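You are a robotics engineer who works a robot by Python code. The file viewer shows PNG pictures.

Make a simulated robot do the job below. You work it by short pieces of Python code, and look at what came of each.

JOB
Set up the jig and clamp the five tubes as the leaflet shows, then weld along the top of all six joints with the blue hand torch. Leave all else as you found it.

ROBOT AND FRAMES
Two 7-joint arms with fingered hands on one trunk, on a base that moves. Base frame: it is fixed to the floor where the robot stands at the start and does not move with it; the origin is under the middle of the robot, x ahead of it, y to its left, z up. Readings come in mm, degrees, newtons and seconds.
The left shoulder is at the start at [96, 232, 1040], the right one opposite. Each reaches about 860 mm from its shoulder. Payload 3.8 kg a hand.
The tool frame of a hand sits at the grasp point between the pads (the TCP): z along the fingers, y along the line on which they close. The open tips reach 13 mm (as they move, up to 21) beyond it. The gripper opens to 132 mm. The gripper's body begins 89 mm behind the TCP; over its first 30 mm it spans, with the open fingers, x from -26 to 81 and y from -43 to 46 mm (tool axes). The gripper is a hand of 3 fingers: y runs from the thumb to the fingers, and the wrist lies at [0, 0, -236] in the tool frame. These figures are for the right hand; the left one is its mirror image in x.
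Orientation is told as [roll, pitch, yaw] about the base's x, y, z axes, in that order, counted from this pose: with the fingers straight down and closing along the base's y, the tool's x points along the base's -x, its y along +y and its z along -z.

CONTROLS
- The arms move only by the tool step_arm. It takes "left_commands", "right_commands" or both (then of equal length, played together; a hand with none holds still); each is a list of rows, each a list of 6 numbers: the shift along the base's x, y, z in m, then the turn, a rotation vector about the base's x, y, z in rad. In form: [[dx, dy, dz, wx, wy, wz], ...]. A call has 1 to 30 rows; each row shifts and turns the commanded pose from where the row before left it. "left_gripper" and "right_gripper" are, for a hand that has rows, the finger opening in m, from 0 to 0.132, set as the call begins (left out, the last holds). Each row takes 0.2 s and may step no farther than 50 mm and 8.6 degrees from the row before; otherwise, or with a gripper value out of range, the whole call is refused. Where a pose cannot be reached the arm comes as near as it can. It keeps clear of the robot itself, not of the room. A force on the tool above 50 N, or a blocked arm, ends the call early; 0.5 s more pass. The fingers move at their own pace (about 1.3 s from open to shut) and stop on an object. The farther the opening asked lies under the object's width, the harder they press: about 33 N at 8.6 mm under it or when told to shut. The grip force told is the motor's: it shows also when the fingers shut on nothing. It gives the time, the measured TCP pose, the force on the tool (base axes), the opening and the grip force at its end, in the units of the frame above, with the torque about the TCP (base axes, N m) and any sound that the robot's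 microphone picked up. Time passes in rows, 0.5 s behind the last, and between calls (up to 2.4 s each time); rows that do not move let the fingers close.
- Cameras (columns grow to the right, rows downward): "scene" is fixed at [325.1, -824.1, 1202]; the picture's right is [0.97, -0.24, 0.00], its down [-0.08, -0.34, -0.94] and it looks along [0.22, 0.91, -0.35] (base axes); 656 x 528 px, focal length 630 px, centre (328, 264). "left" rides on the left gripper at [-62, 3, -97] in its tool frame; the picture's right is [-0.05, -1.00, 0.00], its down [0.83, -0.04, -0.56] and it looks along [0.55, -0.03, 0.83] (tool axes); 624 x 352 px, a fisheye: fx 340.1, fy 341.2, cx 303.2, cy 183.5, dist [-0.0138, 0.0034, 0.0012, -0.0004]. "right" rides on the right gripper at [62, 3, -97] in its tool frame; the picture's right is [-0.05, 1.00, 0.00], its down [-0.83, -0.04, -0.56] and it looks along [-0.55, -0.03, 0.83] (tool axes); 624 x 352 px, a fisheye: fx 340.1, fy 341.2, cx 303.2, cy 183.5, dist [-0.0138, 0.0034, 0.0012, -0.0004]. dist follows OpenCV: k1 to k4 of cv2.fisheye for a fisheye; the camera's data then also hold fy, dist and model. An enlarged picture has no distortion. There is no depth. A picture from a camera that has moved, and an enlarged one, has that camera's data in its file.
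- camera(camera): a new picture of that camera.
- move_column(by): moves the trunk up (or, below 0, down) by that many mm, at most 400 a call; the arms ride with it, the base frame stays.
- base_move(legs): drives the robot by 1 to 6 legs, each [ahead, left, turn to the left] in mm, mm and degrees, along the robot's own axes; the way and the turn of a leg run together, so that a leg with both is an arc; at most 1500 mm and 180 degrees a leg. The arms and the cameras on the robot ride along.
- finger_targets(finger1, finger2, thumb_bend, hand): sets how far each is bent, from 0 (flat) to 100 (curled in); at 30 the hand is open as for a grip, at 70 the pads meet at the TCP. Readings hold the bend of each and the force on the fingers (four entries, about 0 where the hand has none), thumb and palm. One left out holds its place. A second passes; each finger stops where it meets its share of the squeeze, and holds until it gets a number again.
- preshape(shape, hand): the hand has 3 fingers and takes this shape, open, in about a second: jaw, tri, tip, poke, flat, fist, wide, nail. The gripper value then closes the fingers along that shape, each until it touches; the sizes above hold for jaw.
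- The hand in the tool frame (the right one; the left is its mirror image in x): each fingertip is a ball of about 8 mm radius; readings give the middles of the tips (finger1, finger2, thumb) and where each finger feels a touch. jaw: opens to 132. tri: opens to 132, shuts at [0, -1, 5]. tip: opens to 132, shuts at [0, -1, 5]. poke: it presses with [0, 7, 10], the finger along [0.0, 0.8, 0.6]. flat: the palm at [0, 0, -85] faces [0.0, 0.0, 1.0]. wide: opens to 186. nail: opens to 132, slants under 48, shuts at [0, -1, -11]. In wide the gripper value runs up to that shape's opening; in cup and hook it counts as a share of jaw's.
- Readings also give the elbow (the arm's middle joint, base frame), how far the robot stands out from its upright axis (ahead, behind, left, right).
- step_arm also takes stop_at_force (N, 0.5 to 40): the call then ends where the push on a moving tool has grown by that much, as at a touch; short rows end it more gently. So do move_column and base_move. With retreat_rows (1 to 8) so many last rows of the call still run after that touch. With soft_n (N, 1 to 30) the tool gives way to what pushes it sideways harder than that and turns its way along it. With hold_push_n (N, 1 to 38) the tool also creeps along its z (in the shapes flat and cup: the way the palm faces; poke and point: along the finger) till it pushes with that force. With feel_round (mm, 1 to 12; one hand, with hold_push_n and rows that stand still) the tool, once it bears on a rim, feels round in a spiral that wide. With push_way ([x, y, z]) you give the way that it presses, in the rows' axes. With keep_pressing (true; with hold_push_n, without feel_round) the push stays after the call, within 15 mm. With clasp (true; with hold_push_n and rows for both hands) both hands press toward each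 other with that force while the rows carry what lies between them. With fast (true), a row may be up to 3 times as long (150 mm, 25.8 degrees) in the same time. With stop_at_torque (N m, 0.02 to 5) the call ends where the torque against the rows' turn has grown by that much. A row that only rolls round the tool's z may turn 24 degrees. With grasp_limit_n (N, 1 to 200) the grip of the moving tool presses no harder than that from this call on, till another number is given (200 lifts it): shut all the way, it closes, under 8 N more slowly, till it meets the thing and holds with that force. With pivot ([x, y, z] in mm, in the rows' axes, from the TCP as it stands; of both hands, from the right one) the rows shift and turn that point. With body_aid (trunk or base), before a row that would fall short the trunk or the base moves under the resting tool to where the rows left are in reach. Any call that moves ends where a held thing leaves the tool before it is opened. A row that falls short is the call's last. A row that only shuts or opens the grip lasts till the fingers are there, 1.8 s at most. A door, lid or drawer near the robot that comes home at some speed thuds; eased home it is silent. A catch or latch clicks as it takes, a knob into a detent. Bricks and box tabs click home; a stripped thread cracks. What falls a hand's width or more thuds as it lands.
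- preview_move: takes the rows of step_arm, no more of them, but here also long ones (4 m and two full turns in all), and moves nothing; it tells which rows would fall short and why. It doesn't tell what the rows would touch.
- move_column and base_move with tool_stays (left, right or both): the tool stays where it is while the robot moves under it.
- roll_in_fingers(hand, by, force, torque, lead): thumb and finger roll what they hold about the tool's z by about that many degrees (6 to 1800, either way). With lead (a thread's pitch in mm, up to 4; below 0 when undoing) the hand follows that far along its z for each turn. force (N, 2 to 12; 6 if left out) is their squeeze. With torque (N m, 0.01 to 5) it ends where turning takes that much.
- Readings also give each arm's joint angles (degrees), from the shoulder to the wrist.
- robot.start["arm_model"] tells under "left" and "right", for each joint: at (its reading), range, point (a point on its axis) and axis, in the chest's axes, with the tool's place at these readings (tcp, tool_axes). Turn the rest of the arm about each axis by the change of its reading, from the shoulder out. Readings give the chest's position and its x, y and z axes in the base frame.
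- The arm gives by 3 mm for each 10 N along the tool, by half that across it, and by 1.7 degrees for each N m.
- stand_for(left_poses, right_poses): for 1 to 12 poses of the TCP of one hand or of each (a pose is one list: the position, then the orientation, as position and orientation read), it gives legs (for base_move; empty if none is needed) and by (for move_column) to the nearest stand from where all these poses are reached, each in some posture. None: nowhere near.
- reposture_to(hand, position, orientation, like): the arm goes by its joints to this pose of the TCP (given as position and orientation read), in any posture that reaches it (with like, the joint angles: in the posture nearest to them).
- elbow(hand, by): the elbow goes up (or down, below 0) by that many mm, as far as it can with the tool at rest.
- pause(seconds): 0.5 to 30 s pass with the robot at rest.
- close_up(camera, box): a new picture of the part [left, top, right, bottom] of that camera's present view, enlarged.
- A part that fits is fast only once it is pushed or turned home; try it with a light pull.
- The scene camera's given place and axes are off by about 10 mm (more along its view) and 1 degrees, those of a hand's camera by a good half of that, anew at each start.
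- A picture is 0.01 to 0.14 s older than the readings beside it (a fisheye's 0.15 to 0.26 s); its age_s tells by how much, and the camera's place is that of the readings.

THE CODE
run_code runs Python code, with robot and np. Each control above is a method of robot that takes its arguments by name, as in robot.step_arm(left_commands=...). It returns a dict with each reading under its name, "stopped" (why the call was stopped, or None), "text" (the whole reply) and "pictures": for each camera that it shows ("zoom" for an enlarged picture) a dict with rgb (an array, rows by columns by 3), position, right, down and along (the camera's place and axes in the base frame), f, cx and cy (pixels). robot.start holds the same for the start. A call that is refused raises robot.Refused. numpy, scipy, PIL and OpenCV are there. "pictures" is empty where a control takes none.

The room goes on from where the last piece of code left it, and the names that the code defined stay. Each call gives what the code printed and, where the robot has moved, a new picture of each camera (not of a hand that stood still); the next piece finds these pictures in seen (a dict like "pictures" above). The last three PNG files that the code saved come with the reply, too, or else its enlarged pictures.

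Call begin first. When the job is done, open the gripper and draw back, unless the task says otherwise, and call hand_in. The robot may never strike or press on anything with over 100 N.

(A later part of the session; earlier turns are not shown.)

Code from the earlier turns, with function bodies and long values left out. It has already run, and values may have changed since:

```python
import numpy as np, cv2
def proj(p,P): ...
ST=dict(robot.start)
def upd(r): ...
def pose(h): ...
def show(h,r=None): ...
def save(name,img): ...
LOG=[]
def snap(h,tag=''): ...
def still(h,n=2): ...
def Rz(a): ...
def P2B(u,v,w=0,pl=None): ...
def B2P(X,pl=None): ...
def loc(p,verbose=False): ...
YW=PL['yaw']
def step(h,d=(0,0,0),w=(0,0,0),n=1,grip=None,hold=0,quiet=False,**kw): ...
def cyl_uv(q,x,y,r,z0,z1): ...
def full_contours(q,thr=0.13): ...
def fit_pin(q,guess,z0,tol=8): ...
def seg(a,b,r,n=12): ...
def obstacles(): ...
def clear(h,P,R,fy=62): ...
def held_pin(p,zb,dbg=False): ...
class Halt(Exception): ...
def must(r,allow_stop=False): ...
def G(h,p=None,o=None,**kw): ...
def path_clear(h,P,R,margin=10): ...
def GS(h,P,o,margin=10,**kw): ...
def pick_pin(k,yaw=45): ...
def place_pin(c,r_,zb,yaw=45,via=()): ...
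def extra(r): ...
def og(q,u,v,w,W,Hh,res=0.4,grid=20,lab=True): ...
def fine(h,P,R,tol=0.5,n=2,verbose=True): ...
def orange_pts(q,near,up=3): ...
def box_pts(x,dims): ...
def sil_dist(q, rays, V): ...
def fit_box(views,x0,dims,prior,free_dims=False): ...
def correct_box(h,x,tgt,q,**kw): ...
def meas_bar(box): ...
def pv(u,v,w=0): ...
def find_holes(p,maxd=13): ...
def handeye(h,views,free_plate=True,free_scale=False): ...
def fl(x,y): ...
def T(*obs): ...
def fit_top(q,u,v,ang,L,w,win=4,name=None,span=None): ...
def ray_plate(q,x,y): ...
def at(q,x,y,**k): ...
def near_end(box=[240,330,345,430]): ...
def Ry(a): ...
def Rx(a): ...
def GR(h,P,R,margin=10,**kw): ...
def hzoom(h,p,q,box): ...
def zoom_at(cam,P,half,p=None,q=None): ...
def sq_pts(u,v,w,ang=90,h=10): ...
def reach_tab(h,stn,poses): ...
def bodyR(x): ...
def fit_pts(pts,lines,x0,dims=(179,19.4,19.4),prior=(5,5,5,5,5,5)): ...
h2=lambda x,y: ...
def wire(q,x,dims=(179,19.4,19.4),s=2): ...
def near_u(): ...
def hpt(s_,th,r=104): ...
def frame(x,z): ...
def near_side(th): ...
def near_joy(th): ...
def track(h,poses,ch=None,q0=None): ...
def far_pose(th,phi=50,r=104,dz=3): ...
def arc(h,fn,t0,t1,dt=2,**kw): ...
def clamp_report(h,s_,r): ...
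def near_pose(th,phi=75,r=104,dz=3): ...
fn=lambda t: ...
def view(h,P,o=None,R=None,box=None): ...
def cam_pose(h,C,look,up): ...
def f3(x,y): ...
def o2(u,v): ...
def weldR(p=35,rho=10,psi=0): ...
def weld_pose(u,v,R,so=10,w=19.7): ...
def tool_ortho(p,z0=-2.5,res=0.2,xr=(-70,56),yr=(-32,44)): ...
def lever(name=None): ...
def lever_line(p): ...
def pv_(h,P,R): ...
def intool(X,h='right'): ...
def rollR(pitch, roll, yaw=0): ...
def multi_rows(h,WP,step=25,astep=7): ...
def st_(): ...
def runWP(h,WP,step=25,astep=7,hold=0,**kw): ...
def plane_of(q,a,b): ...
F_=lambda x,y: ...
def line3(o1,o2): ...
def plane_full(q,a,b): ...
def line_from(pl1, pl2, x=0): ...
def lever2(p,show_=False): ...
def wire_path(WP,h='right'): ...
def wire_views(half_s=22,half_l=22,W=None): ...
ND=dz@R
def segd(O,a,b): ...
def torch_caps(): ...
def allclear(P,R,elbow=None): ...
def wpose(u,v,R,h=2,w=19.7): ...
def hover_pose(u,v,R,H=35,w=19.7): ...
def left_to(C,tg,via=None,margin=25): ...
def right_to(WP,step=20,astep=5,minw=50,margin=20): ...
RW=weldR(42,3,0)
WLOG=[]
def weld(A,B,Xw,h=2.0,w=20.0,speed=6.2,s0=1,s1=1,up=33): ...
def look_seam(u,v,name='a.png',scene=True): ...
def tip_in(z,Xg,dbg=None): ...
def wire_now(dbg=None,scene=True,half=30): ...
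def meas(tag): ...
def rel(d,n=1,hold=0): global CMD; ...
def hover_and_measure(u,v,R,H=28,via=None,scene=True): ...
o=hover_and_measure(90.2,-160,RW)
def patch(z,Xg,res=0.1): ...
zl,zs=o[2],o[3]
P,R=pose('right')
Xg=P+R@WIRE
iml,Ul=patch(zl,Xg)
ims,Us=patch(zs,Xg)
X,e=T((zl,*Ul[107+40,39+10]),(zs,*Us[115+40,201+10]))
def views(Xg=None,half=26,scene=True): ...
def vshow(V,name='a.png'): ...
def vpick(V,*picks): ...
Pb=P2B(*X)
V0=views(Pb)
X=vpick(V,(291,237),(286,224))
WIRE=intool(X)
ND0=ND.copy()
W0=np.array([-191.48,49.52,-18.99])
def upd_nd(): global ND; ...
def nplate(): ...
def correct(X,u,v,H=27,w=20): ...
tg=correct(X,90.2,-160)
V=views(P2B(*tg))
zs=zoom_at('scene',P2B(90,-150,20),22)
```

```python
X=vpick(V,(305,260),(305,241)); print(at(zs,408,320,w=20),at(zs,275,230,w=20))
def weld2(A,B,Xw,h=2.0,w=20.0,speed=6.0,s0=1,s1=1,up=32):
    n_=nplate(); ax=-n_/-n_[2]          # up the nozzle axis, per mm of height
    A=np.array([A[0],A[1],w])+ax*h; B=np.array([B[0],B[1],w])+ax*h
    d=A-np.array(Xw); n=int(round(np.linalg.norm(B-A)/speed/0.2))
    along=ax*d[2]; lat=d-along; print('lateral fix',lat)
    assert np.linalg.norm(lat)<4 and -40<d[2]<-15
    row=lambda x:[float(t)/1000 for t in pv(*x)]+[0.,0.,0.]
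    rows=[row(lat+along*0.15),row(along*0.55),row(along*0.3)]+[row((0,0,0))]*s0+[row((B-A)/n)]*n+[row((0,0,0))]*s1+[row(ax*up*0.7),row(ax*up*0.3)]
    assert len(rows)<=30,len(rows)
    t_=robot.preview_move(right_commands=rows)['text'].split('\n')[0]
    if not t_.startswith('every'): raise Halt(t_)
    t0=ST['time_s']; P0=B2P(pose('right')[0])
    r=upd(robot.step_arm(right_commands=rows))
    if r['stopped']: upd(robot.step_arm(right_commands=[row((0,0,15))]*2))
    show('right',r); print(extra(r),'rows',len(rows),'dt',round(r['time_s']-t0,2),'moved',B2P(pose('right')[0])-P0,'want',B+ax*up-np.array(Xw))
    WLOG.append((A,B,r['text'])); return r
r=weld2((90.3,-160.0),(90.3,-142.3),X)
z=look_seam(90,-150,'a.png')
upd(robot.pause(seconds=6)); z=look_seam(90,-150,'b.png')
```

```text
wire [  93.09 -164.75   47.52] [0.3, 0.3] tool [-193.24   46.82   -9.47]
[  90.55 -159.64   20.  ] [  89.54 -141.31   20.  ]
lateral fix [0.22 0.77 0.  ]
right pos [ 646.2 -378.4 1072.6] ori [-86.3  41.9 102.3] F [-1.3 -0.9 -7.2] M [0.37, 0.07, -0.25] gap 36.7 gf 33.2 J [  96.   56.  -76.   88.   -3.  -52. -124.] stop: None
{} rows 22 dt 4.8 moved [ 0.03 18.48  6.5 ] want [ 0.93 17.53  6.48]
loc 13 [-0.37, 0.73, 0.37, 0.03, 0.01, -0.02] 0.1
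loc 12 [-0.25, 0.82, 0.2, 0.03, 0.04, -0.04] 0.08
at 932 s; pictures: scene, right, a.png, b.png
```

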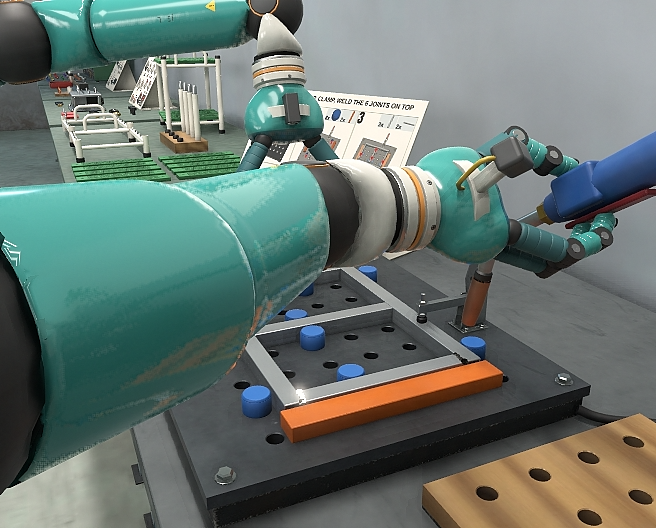

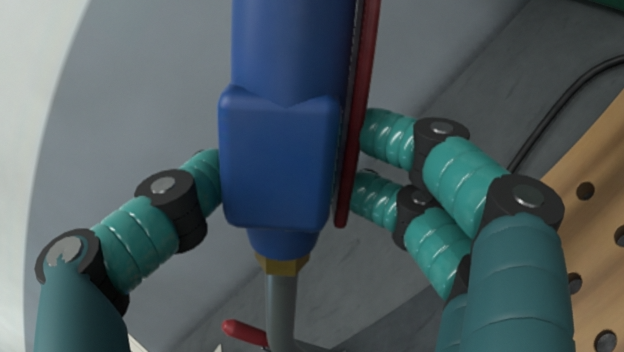

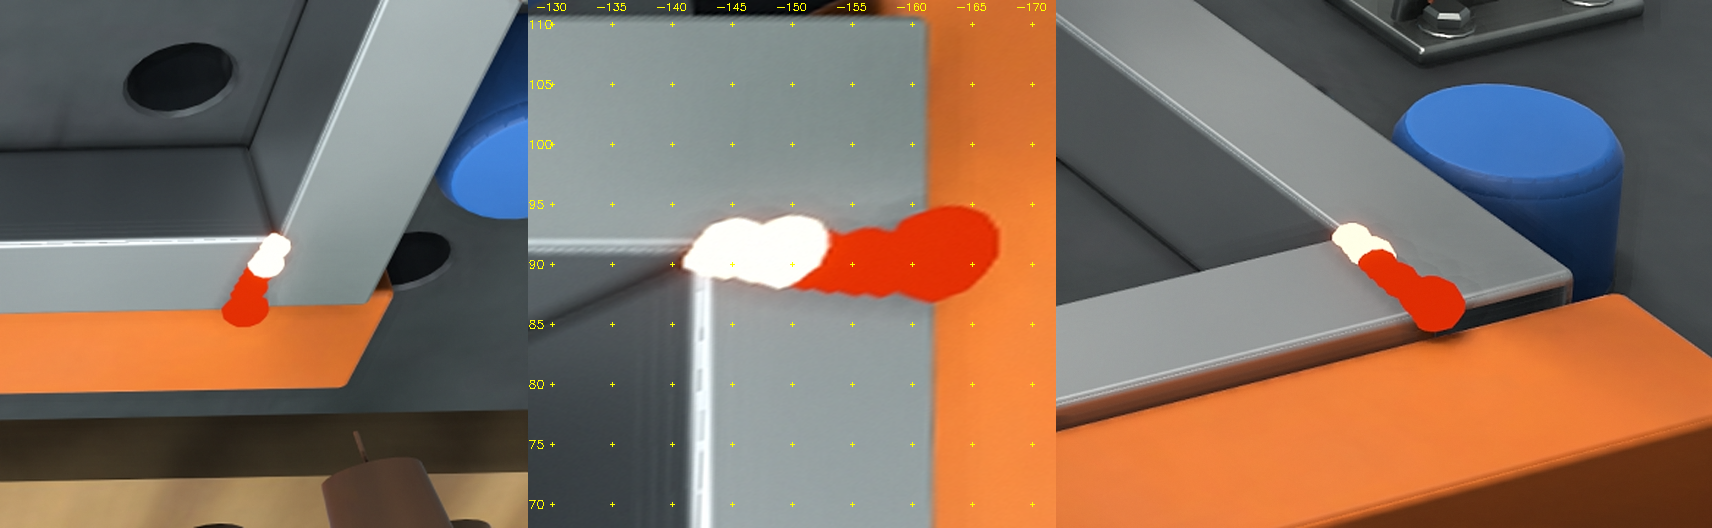

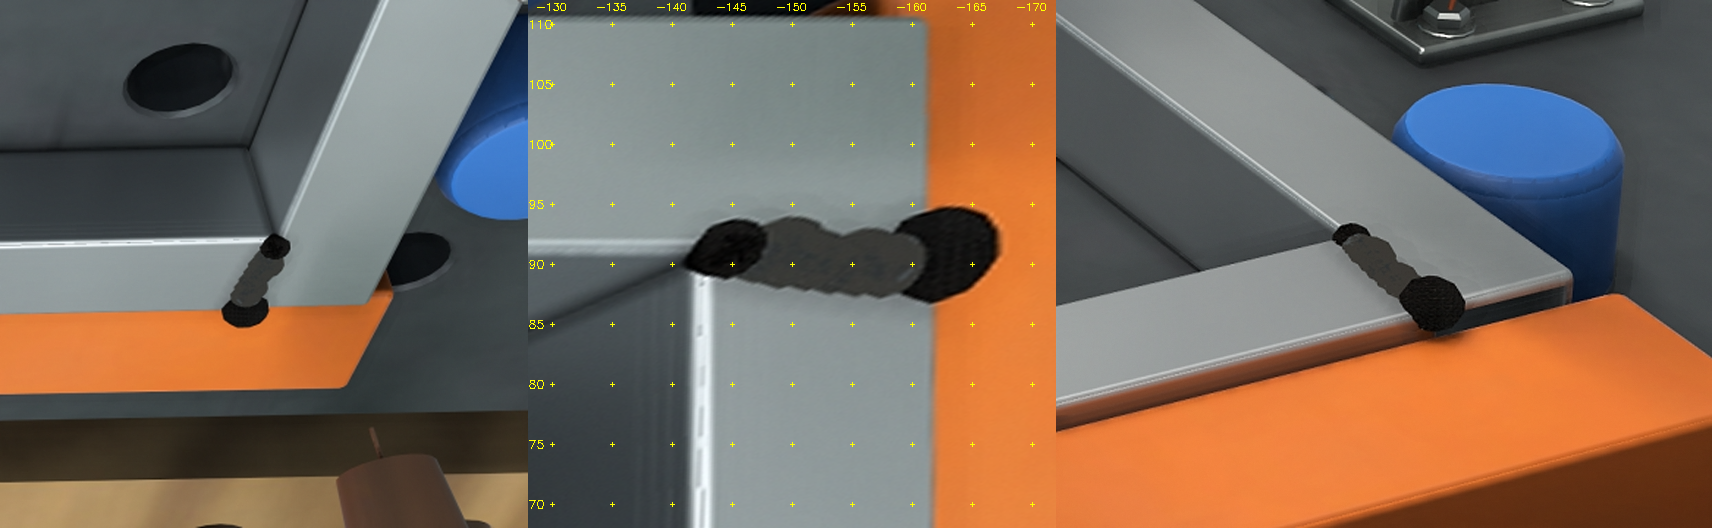

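```python
V=views(); vshow(V,'c.png')
P,R=pose('right')
right_to([(P+pv(-70,-60,60),R)])
upd(robot.pause(seconds=2))
z=look_seam(90,-150,'a.png'); z=look_seam(-89,-150,'b.png')
```

```text
loc 12 [-0.28, 0.82, 0.2, 0.03, 0.03, -0.04] 0.08
wire min w 65 wire-clamp 95 clear 75 6 every row is in reach
right pos [ 587.6 -448.9 1131.9] ori [-86.2  41.9 102.5] F [ 0.1  1.2 -6.7] M [0.41, 0.14, -0.19] gap 36.9 gf 33.2 J [  98.   75.  -74.  108.    5.  -55. -127.] stop: None
loc 13 [-0.35, 0.76, 0.21, 0.03, 0.01, -0.02] 0.1
loc 13 [-0.34, 0.76, 0.2, 0.03, 0.01, -0.02] 0.1
at 936 s; pictures: scene, right, c.png, a.png, b.png
```

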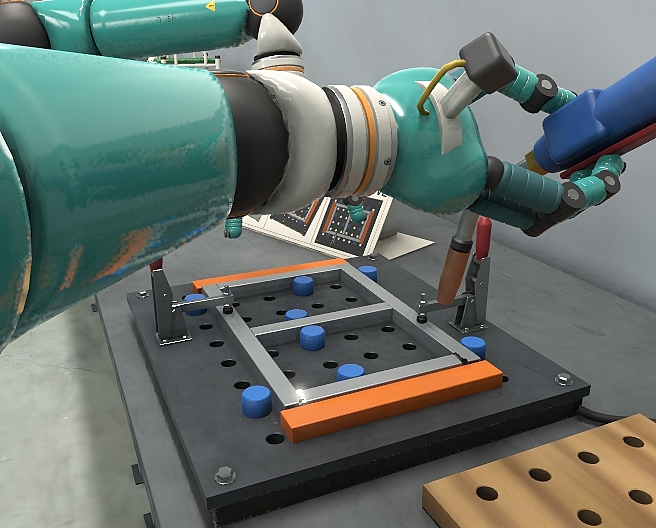

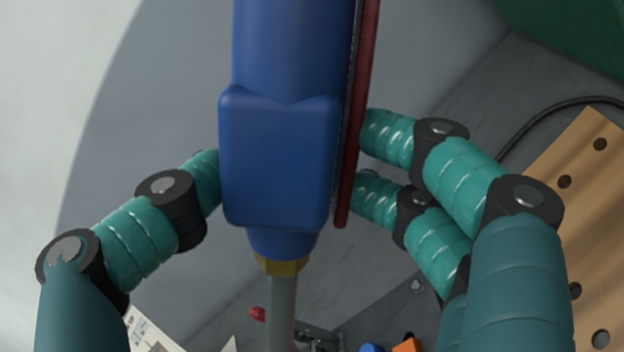

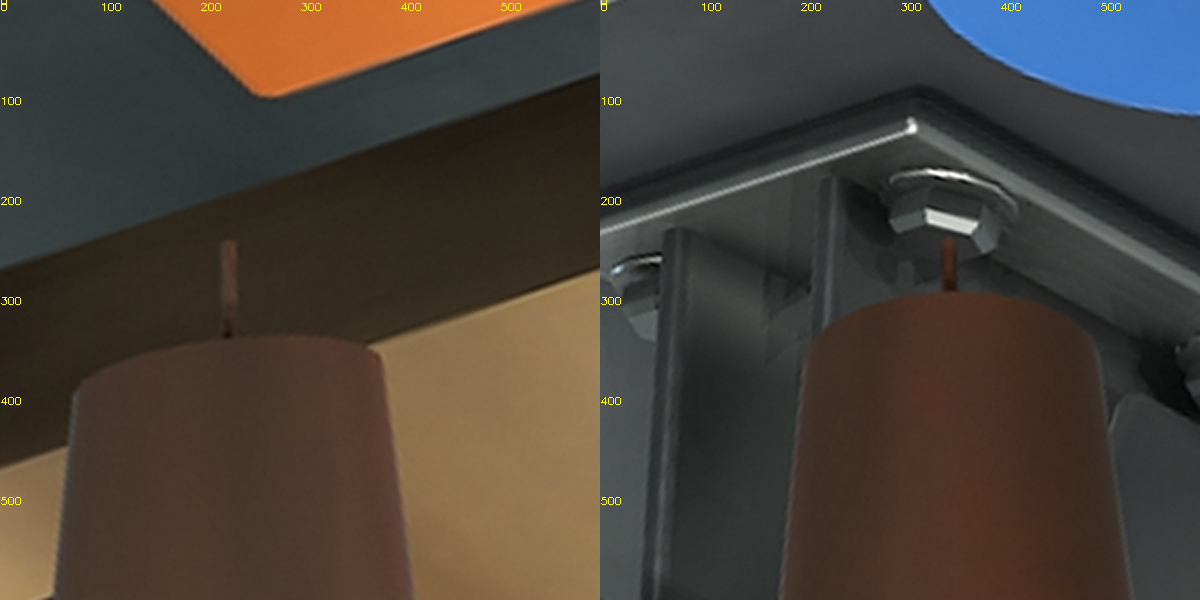

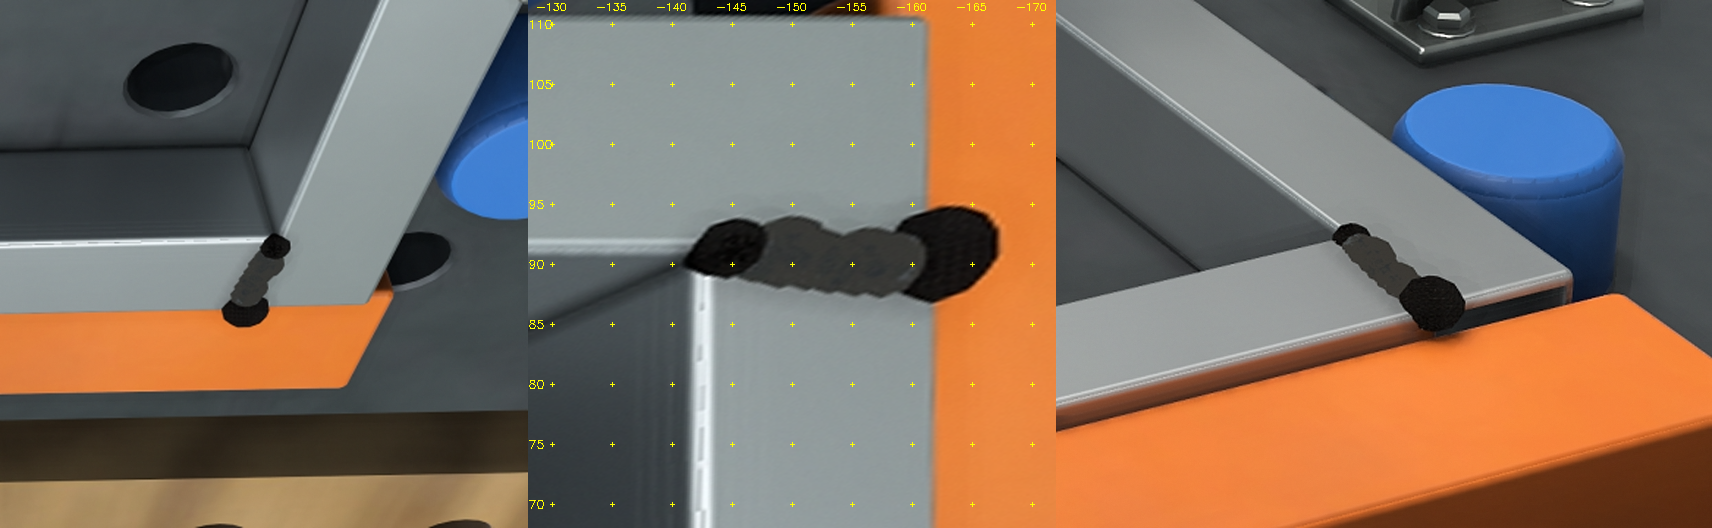

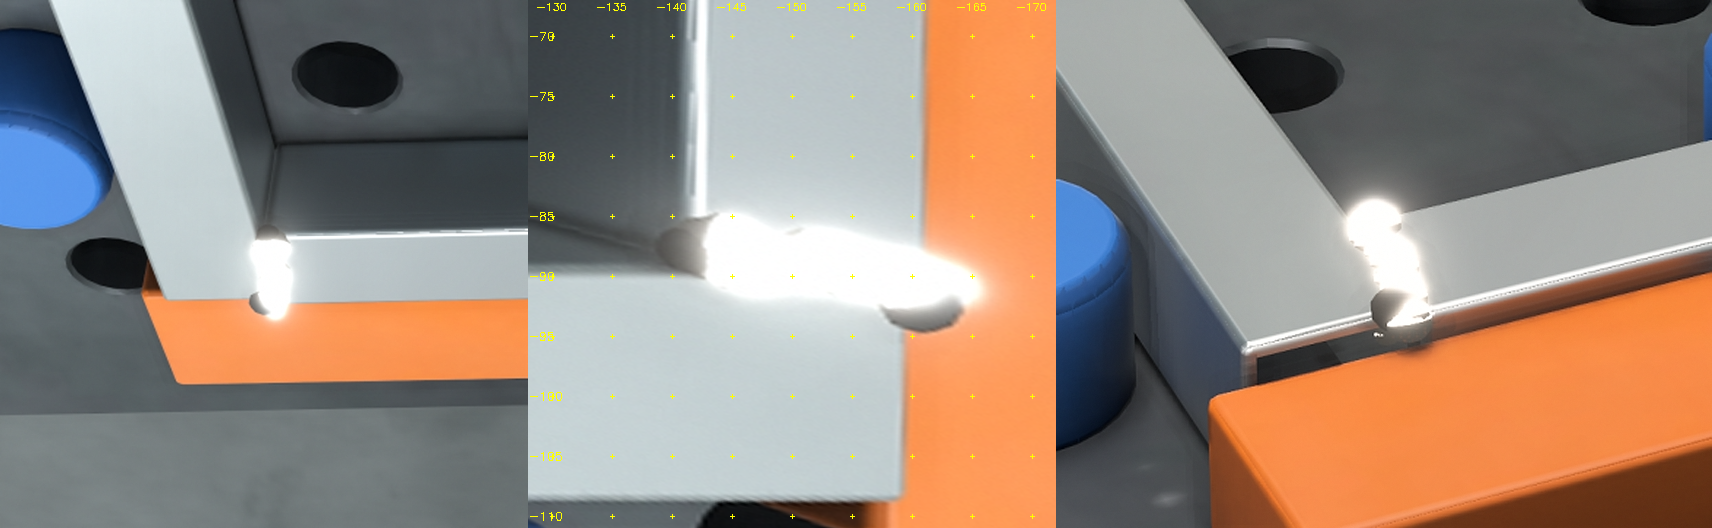

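```python
X=vpick(V,(229,240),(349,238)) if False else None
P,R=pose('right')
right_to([(P+pv(-10,-80,25),R)])
left_to((-70,-75,205),(-85,-150,20),via=[(P2B(-40,-40,170),pose('left')[1])]); still('left',2)
def close_look(u,v,name,half=30):
    pl=snap('left'); ql=loc(pl,True); z=zoom_at('left',P2B(u,v,21),half,pl,ql)
    save(name,np.hstack([z['rgb'],og(z,u,v,20,36,36,36/624,5)[:624]])); return z
z=close_look(-89,-150,'a.png')
left_to((50,-85,215),(80,-150,20)); still('left',2)
z=close_look(90,-150,'b.png')
```

```text
wire min w 119 wire-clamp 183 clear 165 5 every row is in reach
right pos [ 592.  -530.3 1156.8] ori [-86.2  41.9 102.6] F [-0.4 -0.7 -7.6] M [0.42, 0.14, -0.22] gap 36.9 gf 33.0 J [  97.   87.  -73.  108.    8.  -43. -128.] stop: None
left TCP [ -79. -118.  100.] [  0. -11.  86.] clear 57 every row is in reach
left pos [ 433.6 -273.6  953.1] ori [  0.8 -10.9  85.8] F [0.3 0.3 0.1] M [0.0, 0.01, 0.01] gap 131.4 gf 0.2 J [122.  10. -88.  34. -80.  95.  35.] stop: None
loc 6 [-0.92, 0.01, -1.26, 0.03, -0.23, -0.06] 0.12
left TCP [  67. -122.  108.] [  1. -14. 122.] clear 26 left hand would fall short: row 1, 2, 3, 4, 5 (row 1: the arm is stretched; short by 17.0 mm and 4.0 degrees; no clear posture reaches the last pose from here; it does with the base 300.0 mm ahead and 0.0 to the left; with body_aid the robot looks for a place from which the rows are in reach)
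Traceback (most recent call last):
  File "code153", line 10, in <module>
    left_to((50,-85,215),(80,-150,20)); still('left',2)
    ~~~~~~~^^^^^^^^^^^^^^^^^^^^^^^^^^^
  File "code144", line 14, in left_to
    if best<margin or not t_.startswith('every'): raise Halt('left path')
                                                  ^^^^^^^^^^^^^^^^^^^^^^^
Halt: left path
at 940 s; pictures: scene, right, left, a.png
```

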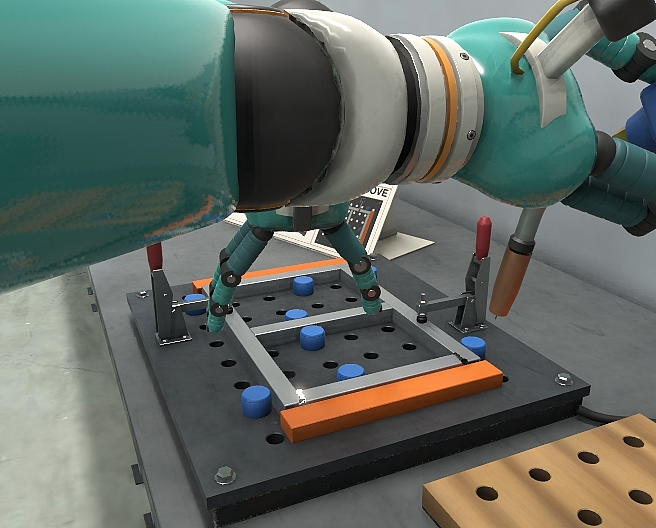

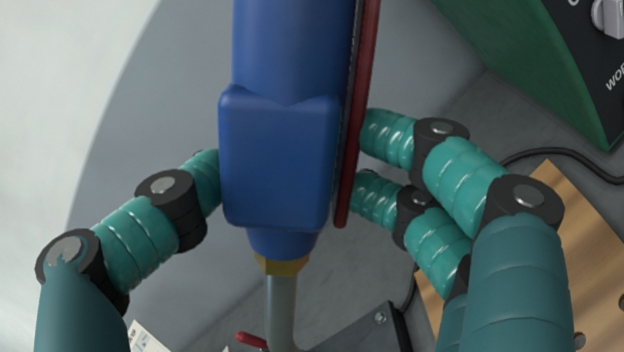

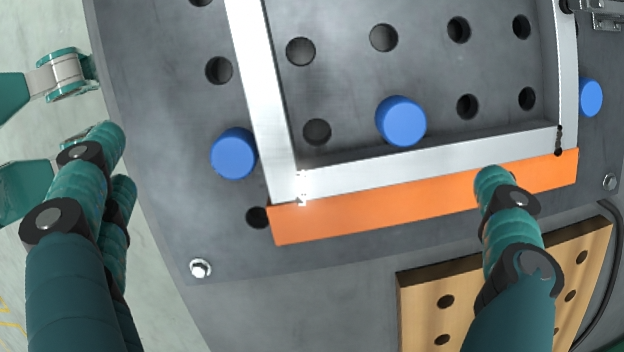

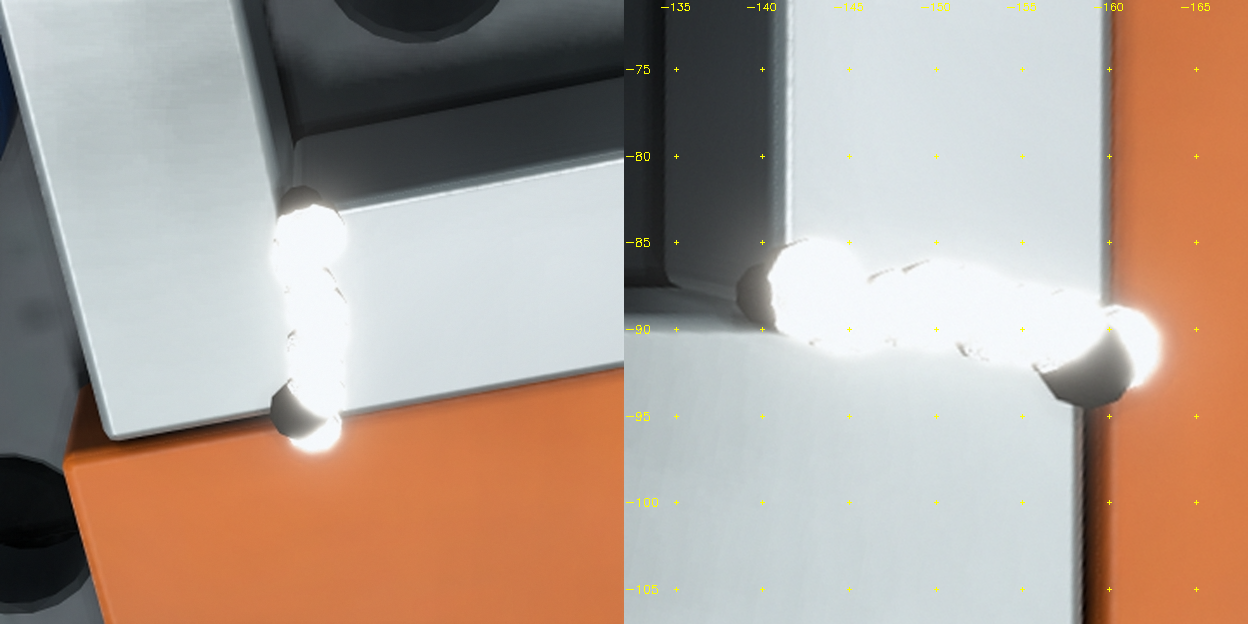

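```python
left_to((-10,215,205),(50,0,20),via=[(P2B(-60,-40,190),pose('left')[1])])
RW=weldR(49,1,-3); n=(RW@ND)@Rz(YW); print(n,[np.round(allclear(wpose(90.4,v,RW),RW)) for v in (-11,9)],np.round(allclear(wpose(76,-25,RW,22),RW)))
tg=np.array([76.,-26,48])
Ph=P2B(*tg)-RW@WIRE
right_to([(P2B(40,-200,125)-RW@WIRE,RW),(P2B(45,-50,95)-RW@WIRE,RW),(Ph+[0,0,18],RW),(Ph,RW)],minw=44,step=25)
V=views(half=30); vshow(V)
zl=zoom_at('left',P2B(90,-1,20),26,LOG[-1],loc(LOG[-1])); zs=zoom_at('scene',P2B(90,-1,20),22)
save('b.png',np.hstack([og(zl,90,-1,20,40,40,40/528,5),og(zs,90,-1,20,40,40,40/528,5)]))
```

```text
left TCP [ 14. 130. 133.] [ -1.  17. 113.] clear 61 every row is in reach
left pos [485.8 -16.2 986.5] ori [ -0.9  16.4 113.2] F [ 0.1 -0.2  0.8] M [0.0, 0.0, -0.01] gap 131.4 gf 0.0 J [111.  47. -77.  40. -70.  86.  31.] stop: None
[-0.08  0.03 -1.  ] [array([71., 32., 96.]), array([64., 49., 78.])] [ 98.  25. 114.]
wire min w 48 wire-clamp 31 clear 25 15 every row is in reach
right pos [ 594.  -243.5 1077.5] ori [-88.7  49.   98.3] F [-0.4 -0.3 -7. ] M [0.33, 0.09, -0.18] gap 37.1 gf 32.7 J [ 104.   38.  -81.   85.   -2.  -72. -130.] stop: None
loc 12 [-1.43, 1.26, 0.22, 0.04, 0.01, -0.07] 0.08
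at 946 s; pictures: scene, right, left, a.png, b.png
```

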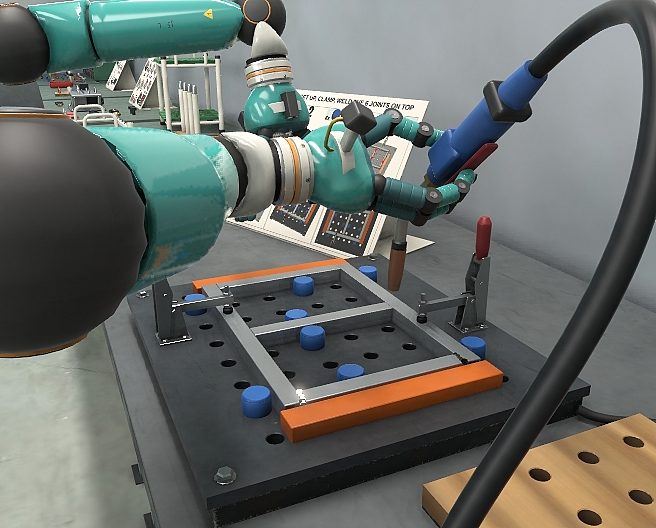

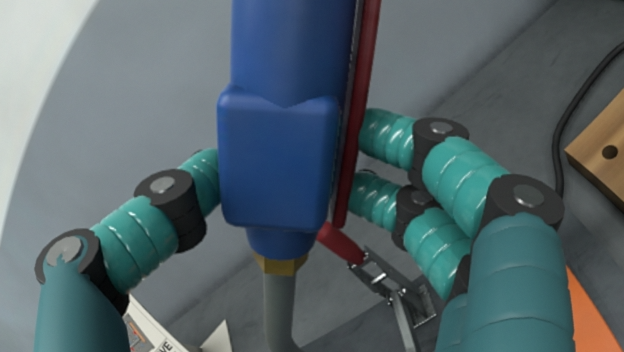

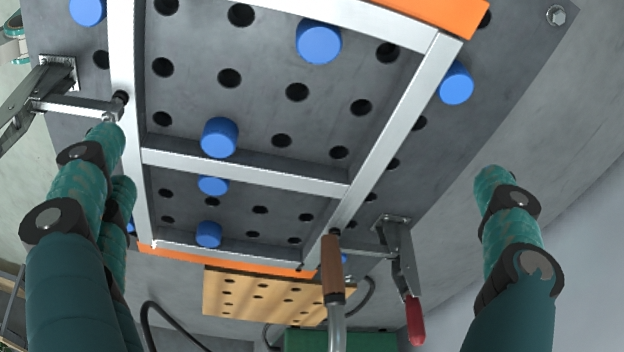

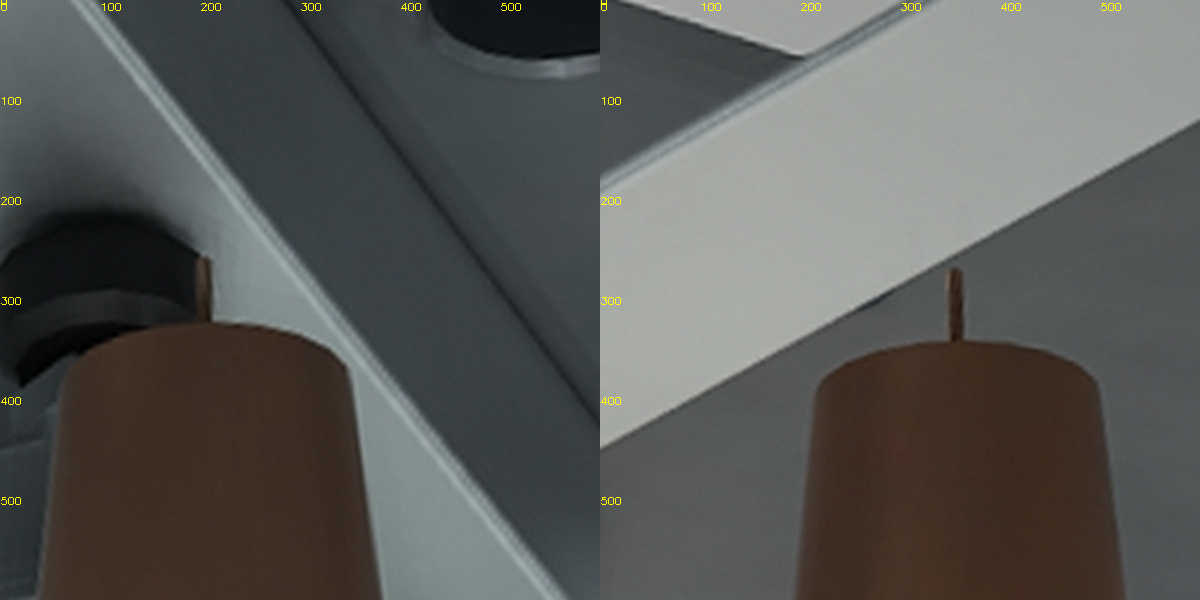

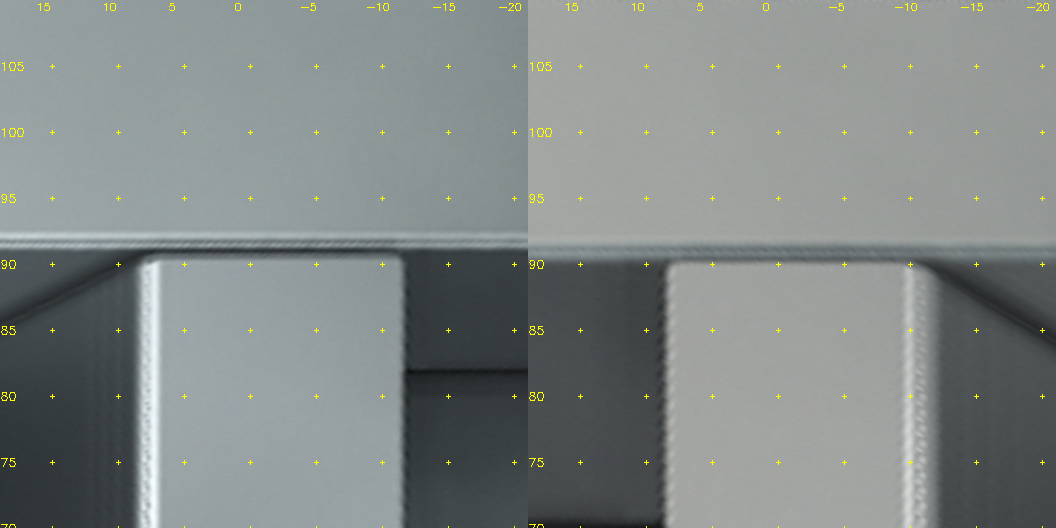

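```python
X=vpick(V,(204,257),(355,268)); WIRE=intool(X); upd_nd(); print(nplate())
def weld3(A,B,Xw,entry,exit_rows,h=2.3,w=20.0,speed=6.0,s0=1,s1=0):
    n_=nplate(); ax=-n_/-n_[2]
    A=np.array([A[0],A[1],w])+ax*h; B=np.array([B[0],B[1],w])+ax*h
    E=A+np.array(entry,float); n=int(round(np.linalg.norm(B-A)/speed/0.2))
    d0=E-np.array(Xw); print('to entry',d0); assert np.linalg.norm(d0[:2])<12 and -22<d0[2]<3
    row=lambda x:[float(t)/1000 for t in pv(*x)]+[0.,0.,0.]
    rows=[row(d0*0.7),row(d0*0.3),row((A-E)*0.7),row((A-E)*0.3)]+[row((0,0,0))]*s0+[row((B-A)/n)]*n+[row((0,0,0))]*s1+[row(x) for x in exit_rows]
    assert len(rows)<=30,len(rows)
    t_=robot.preview_move(right_commands=rows)['text'].split('\n')[0]
    if not t_.startswith('every'): raise Halt(t_)
    t0=ST['time_s']; P0=B2P(pose('right')[0])
    r=upd(robot.step_arm(right_commands=rows))
    if r['stopped']: upd(robot.step_arm(right_commands=[row((0,0,15))]*2))
    show('right',r); print(extra(r),'rows',len(rows),'dt',round(r['time_s']-t0,2),'moved',B2P(pose('right')[0])-P0,'want',B+np.sum(exit_rows,0)-np.array(Xw))
    WLOG.append((A,B,r['text'])); return r
r=weld3((90.7,-11.0),(90.7,8.0),X,(-9,-12,14),[(-4,7,3),(-6,7,27)])
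z=look_seam(90,-1,'a.png')
upd(robot.pause(seconds=5)); z=look_seam(90,-1,'b.png')
```

```text
wire [ 80.78 -25.2   45.91] [0.3, 0.3] tool [-193.05   47.47   -3.19]
[-0.06  0.03 -1.  ]
to entry [ 1.05  2.14 -9.61]
right pos [ 587.5 -195.1 1083. ] ori [-88.6  48.9  98.2] F [ 1.5  0.2 -7.3] M [0.42, 0.06, -0.16] gap 37.1 gf 32.2 J [ 106.   30.  -80.   78.   -1.  -72. -132.] stop: None
{} rows 23 dt 5.2 moved [ 2.05 48.79  5.5 ] want [ 0.05 47.14  6.39]
loc 11 [-0.39, 0.83, 0.19, -0.14, -0.09, 0.06] 0.08
loc 11 [-0.13, 0.74, -0.04, -0.12, -0.14, 0.03] 0.07
at 956 s; pictures: scene, right, a.png, b.png
```

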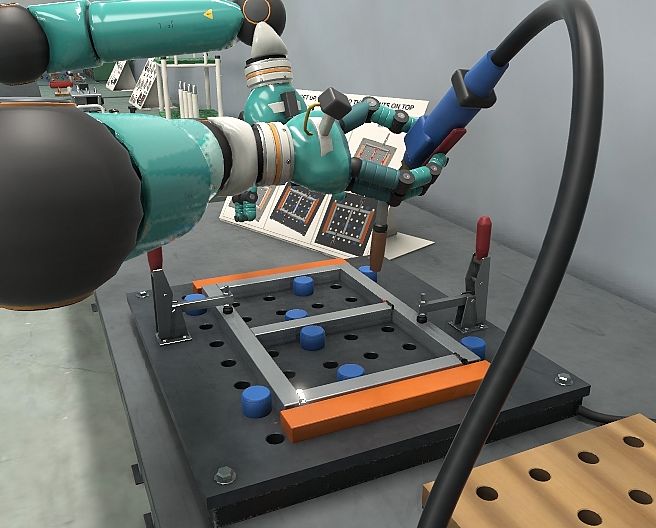

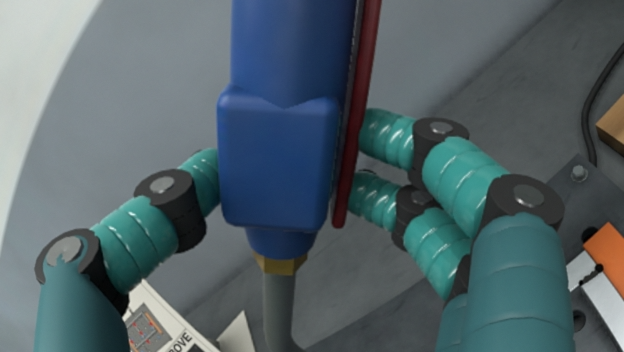

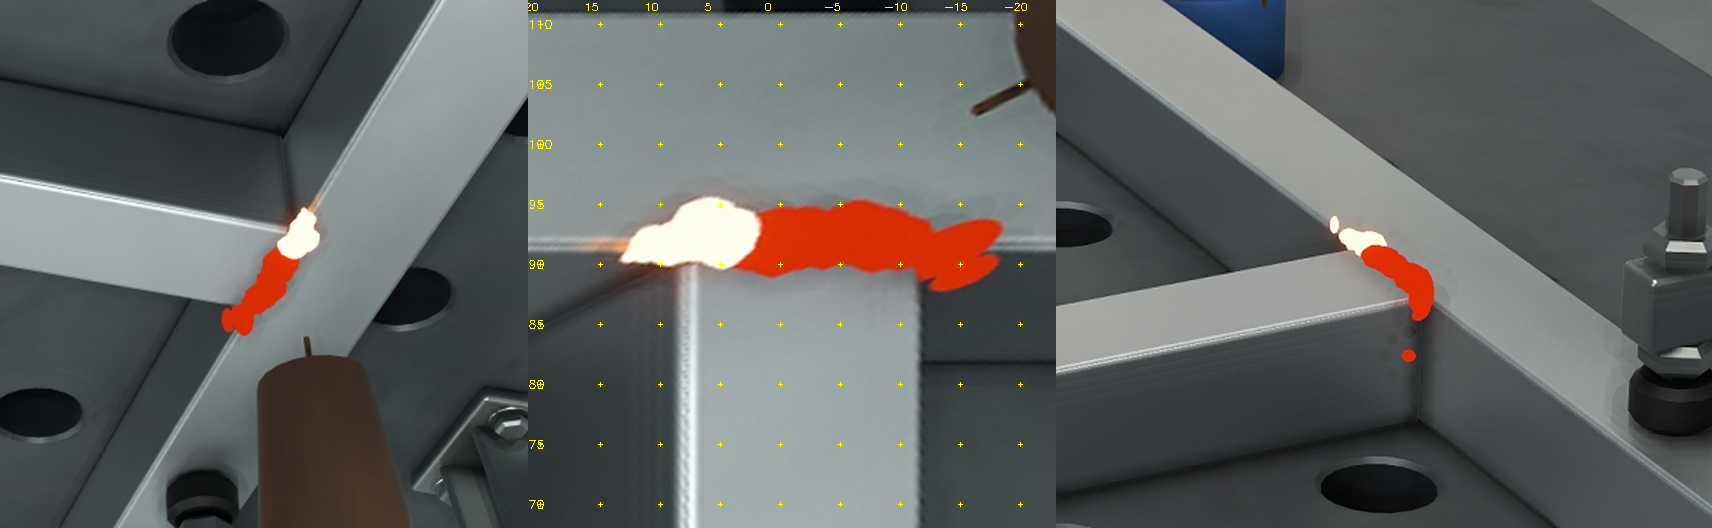

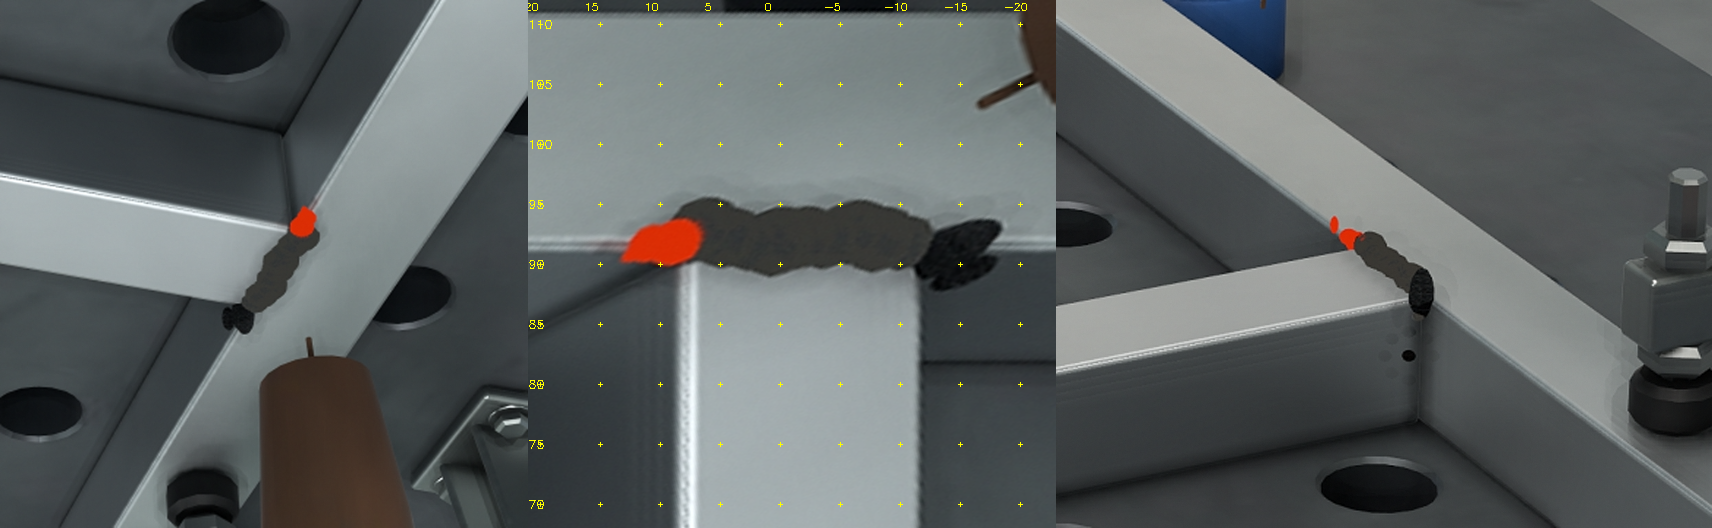

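```python
left_to((-30,345,205),(50,150,20))
RW=weldR(49,5,0); n=(RW@ND)@Rz(YW); print(n,[np.round(allclear(wpose(90.8,v,RW),RW)) for v in (140,160)])
tg=np.array([80.,126,48]); Ph=P2B(*tg)-RW@WIRE
right_to([(Ph+[0,0,18],RW),(Ph,RW)],minw=44,step=25)
V=views(half=30); vshow(V)
pl=[p for p in LOG if p['h']=='left'][-1]; ql=loc(pl)
zl=zoom_at('left',P2B(90,150,20),34,pl,ql); zs=zoom_at('scene',P2B(90,150,20),22); zn=zoom_at('left',P2B(-89,150,20),34,pl,ql); z3=zoom_at('left',P2B(90,-1,20),22,pl,ql)
save('b.png',np.hstack([og(zl,90,150,20,40,40,40/500,5),og(zs,90,150,20,40,40,40/500,5),og(zn,-89,150,20,40,40,40/500,5)]))
save('c.png',z3['rgb'])
```

```text
left TCP [  3. 265. 130.] [ -1.  15. 120.] clear 83 every row is in reach
left pos [450.9 119.2 987.1] ori [ -0.6  15.4 119.4] F [-0.8  0.5  1. ] M [0.01, 0.0, -0.01] gap 131.4 gf 0.1 J [108.  56. -77.  34. -70.  90.  22.] stop: None
[-0.13  0.02 -0.99] [array([29., 94., 27.]), array([ 22., 105.,  27.])]
wire min w 48 wire-clamp 98 clear 48 6 every row is in reach
right pos [ 583.3  -91.6 1080.7] ori [-82.3  48.8 105.8] F [-0.7  0.5 -6.7] M [0.41, 0.13, -0.19] gap 37.1 gf 33.3 J [ 110.   12.  -78.   54.    4.  -64. -136.] stop: None
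loc 5 [0.53, 0.44, 0.32, 0.03, -0.04, 0.23] 0.09
at 959 s; pictures: scene, right, left, a.png, b.png, c.png
```

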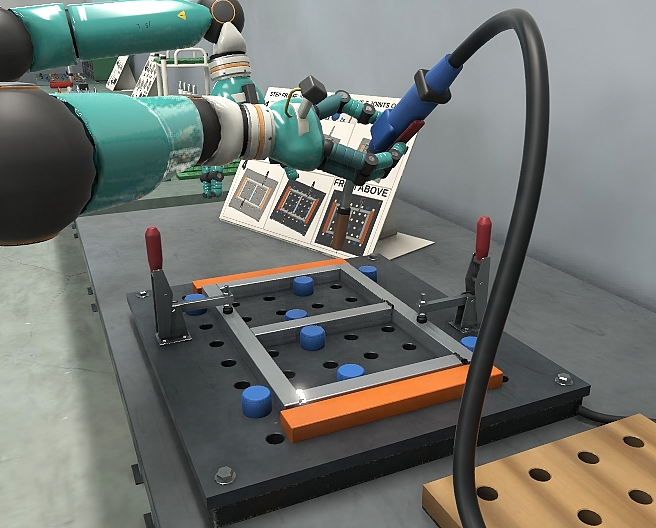

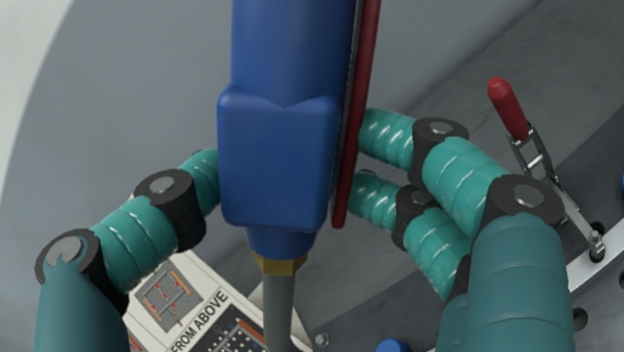

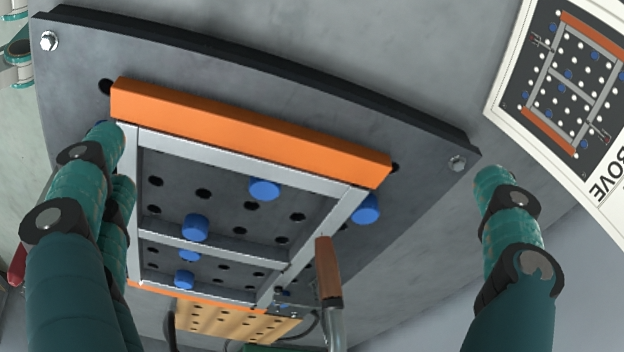

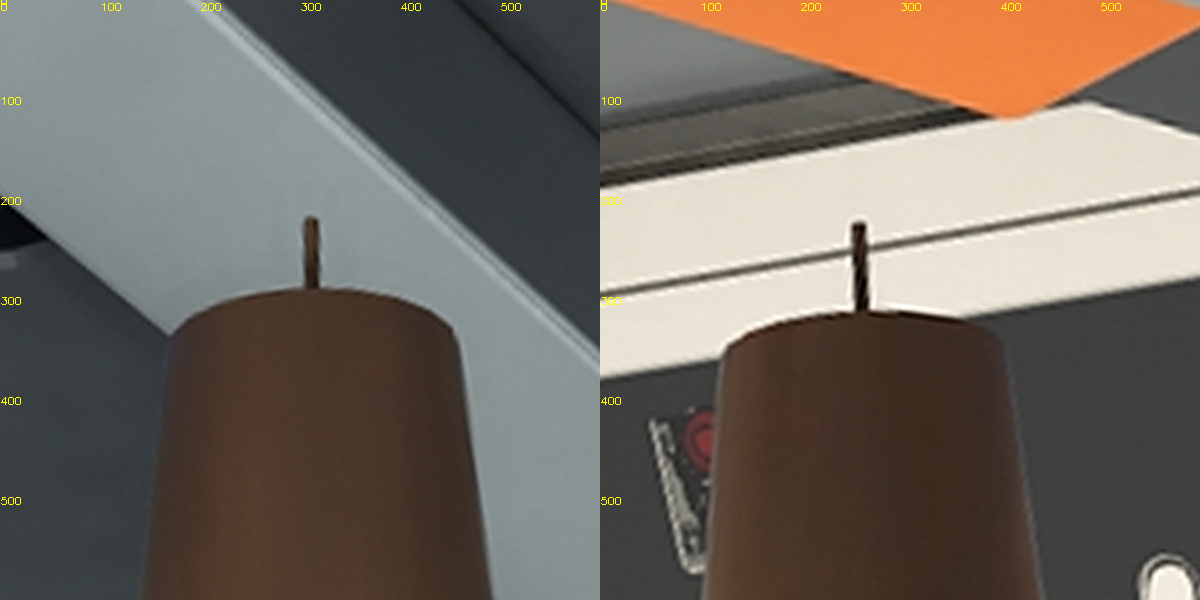

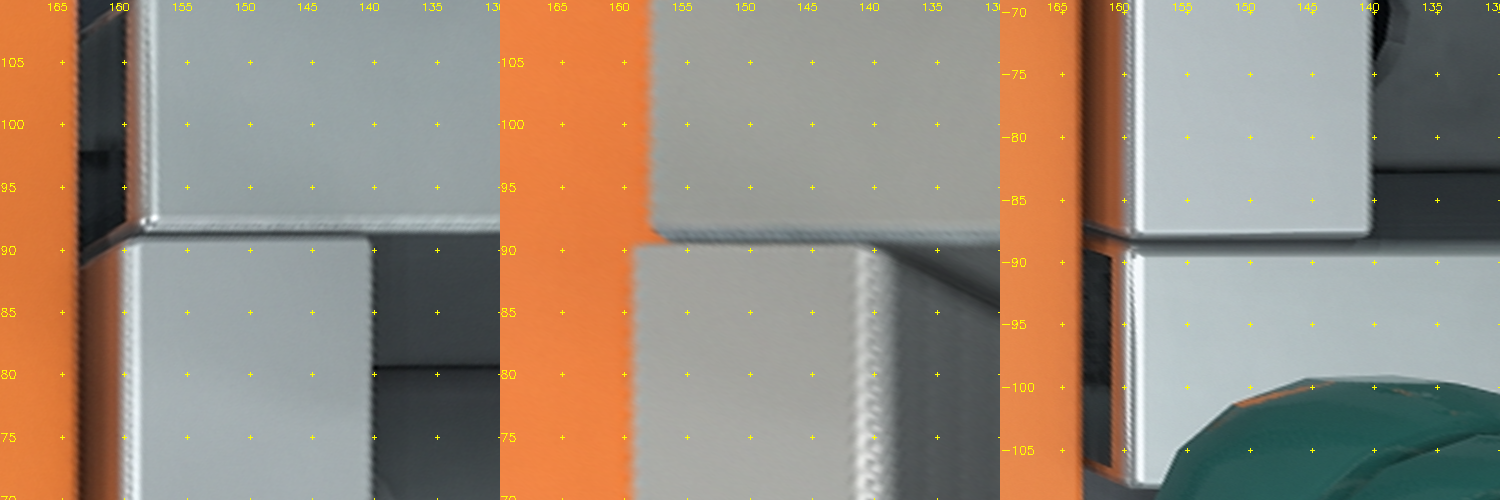

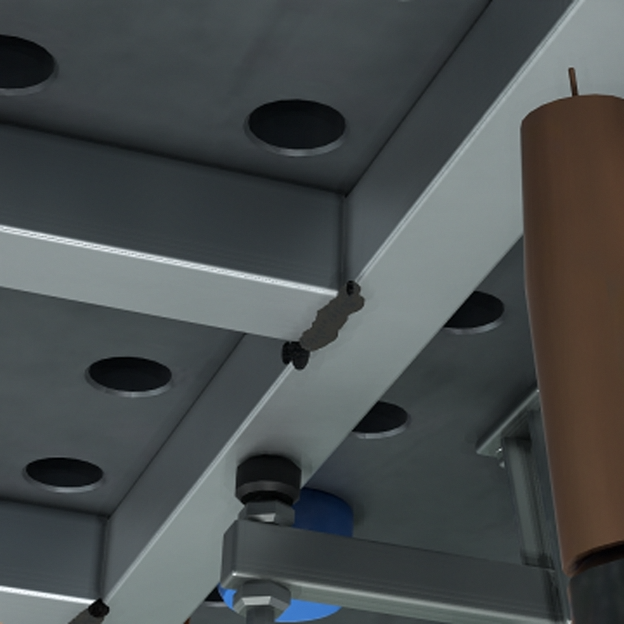

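```python
X=vpick(V,(311,217),(259,223)); WIRE=intool(X); upd_nd(); print(nplate())
r=weld3((90.6,141.0),(90.6,158.2),X,(-9,-13,13),[(3,0,26),(1,0,8)],s0=1,s1=1)
z=look_seam(90,150,'a.png')
P,R=pose('right'); right_to([(P+pv(-25,-45,25),R)])
upd(robot.pause(seconds=5)); z=look_seam(90,150,'b.png')
```

```text
wire [ 78.   127.05  49.47] [0.3, 0.3] tool [-194.24   47.03   -4.7 ]
[-0.14  0.02 -0.99]
to entry [  3.93   0.9  -14.17]
right pos [ 594.1  -57.6 1086. ] ori [-82.3  48.5 105.7] F [ 0.  -1.  -7.1] M [0.5, 0.08, -0.18] gap 37.1 gf 32.8 J [ 114.    0.  -77.   32.    5.  -54. -138.] stop: None
{} rows 22 dt 4.8 moved [16.57 31.59  5.3 ] want [16.93 31.1   6.83]
loc 4 [0.79, 0.62, -0.07, -0.04, 0.03, 0.11] 0.09
wire min w 60 wire-clamp 168 clear 53 3 every row is in reach
right pos [ 577.5 -107.4 1111.6] ori [-82.2  48.5 105.8] F [-0.5 -0.8 -7.4] M [0.4, 0.1, -0.16] gap 37.1 gf 33.1 J [ 112.   17.  -77.   61.    7.  -67. -139.] stop: None
loc 6 [0.86, 0.44, -0.24, -0.02, 0.0, 0.11] 0.11
at 970 s; pictures: scene, right, a.png, b.png
```

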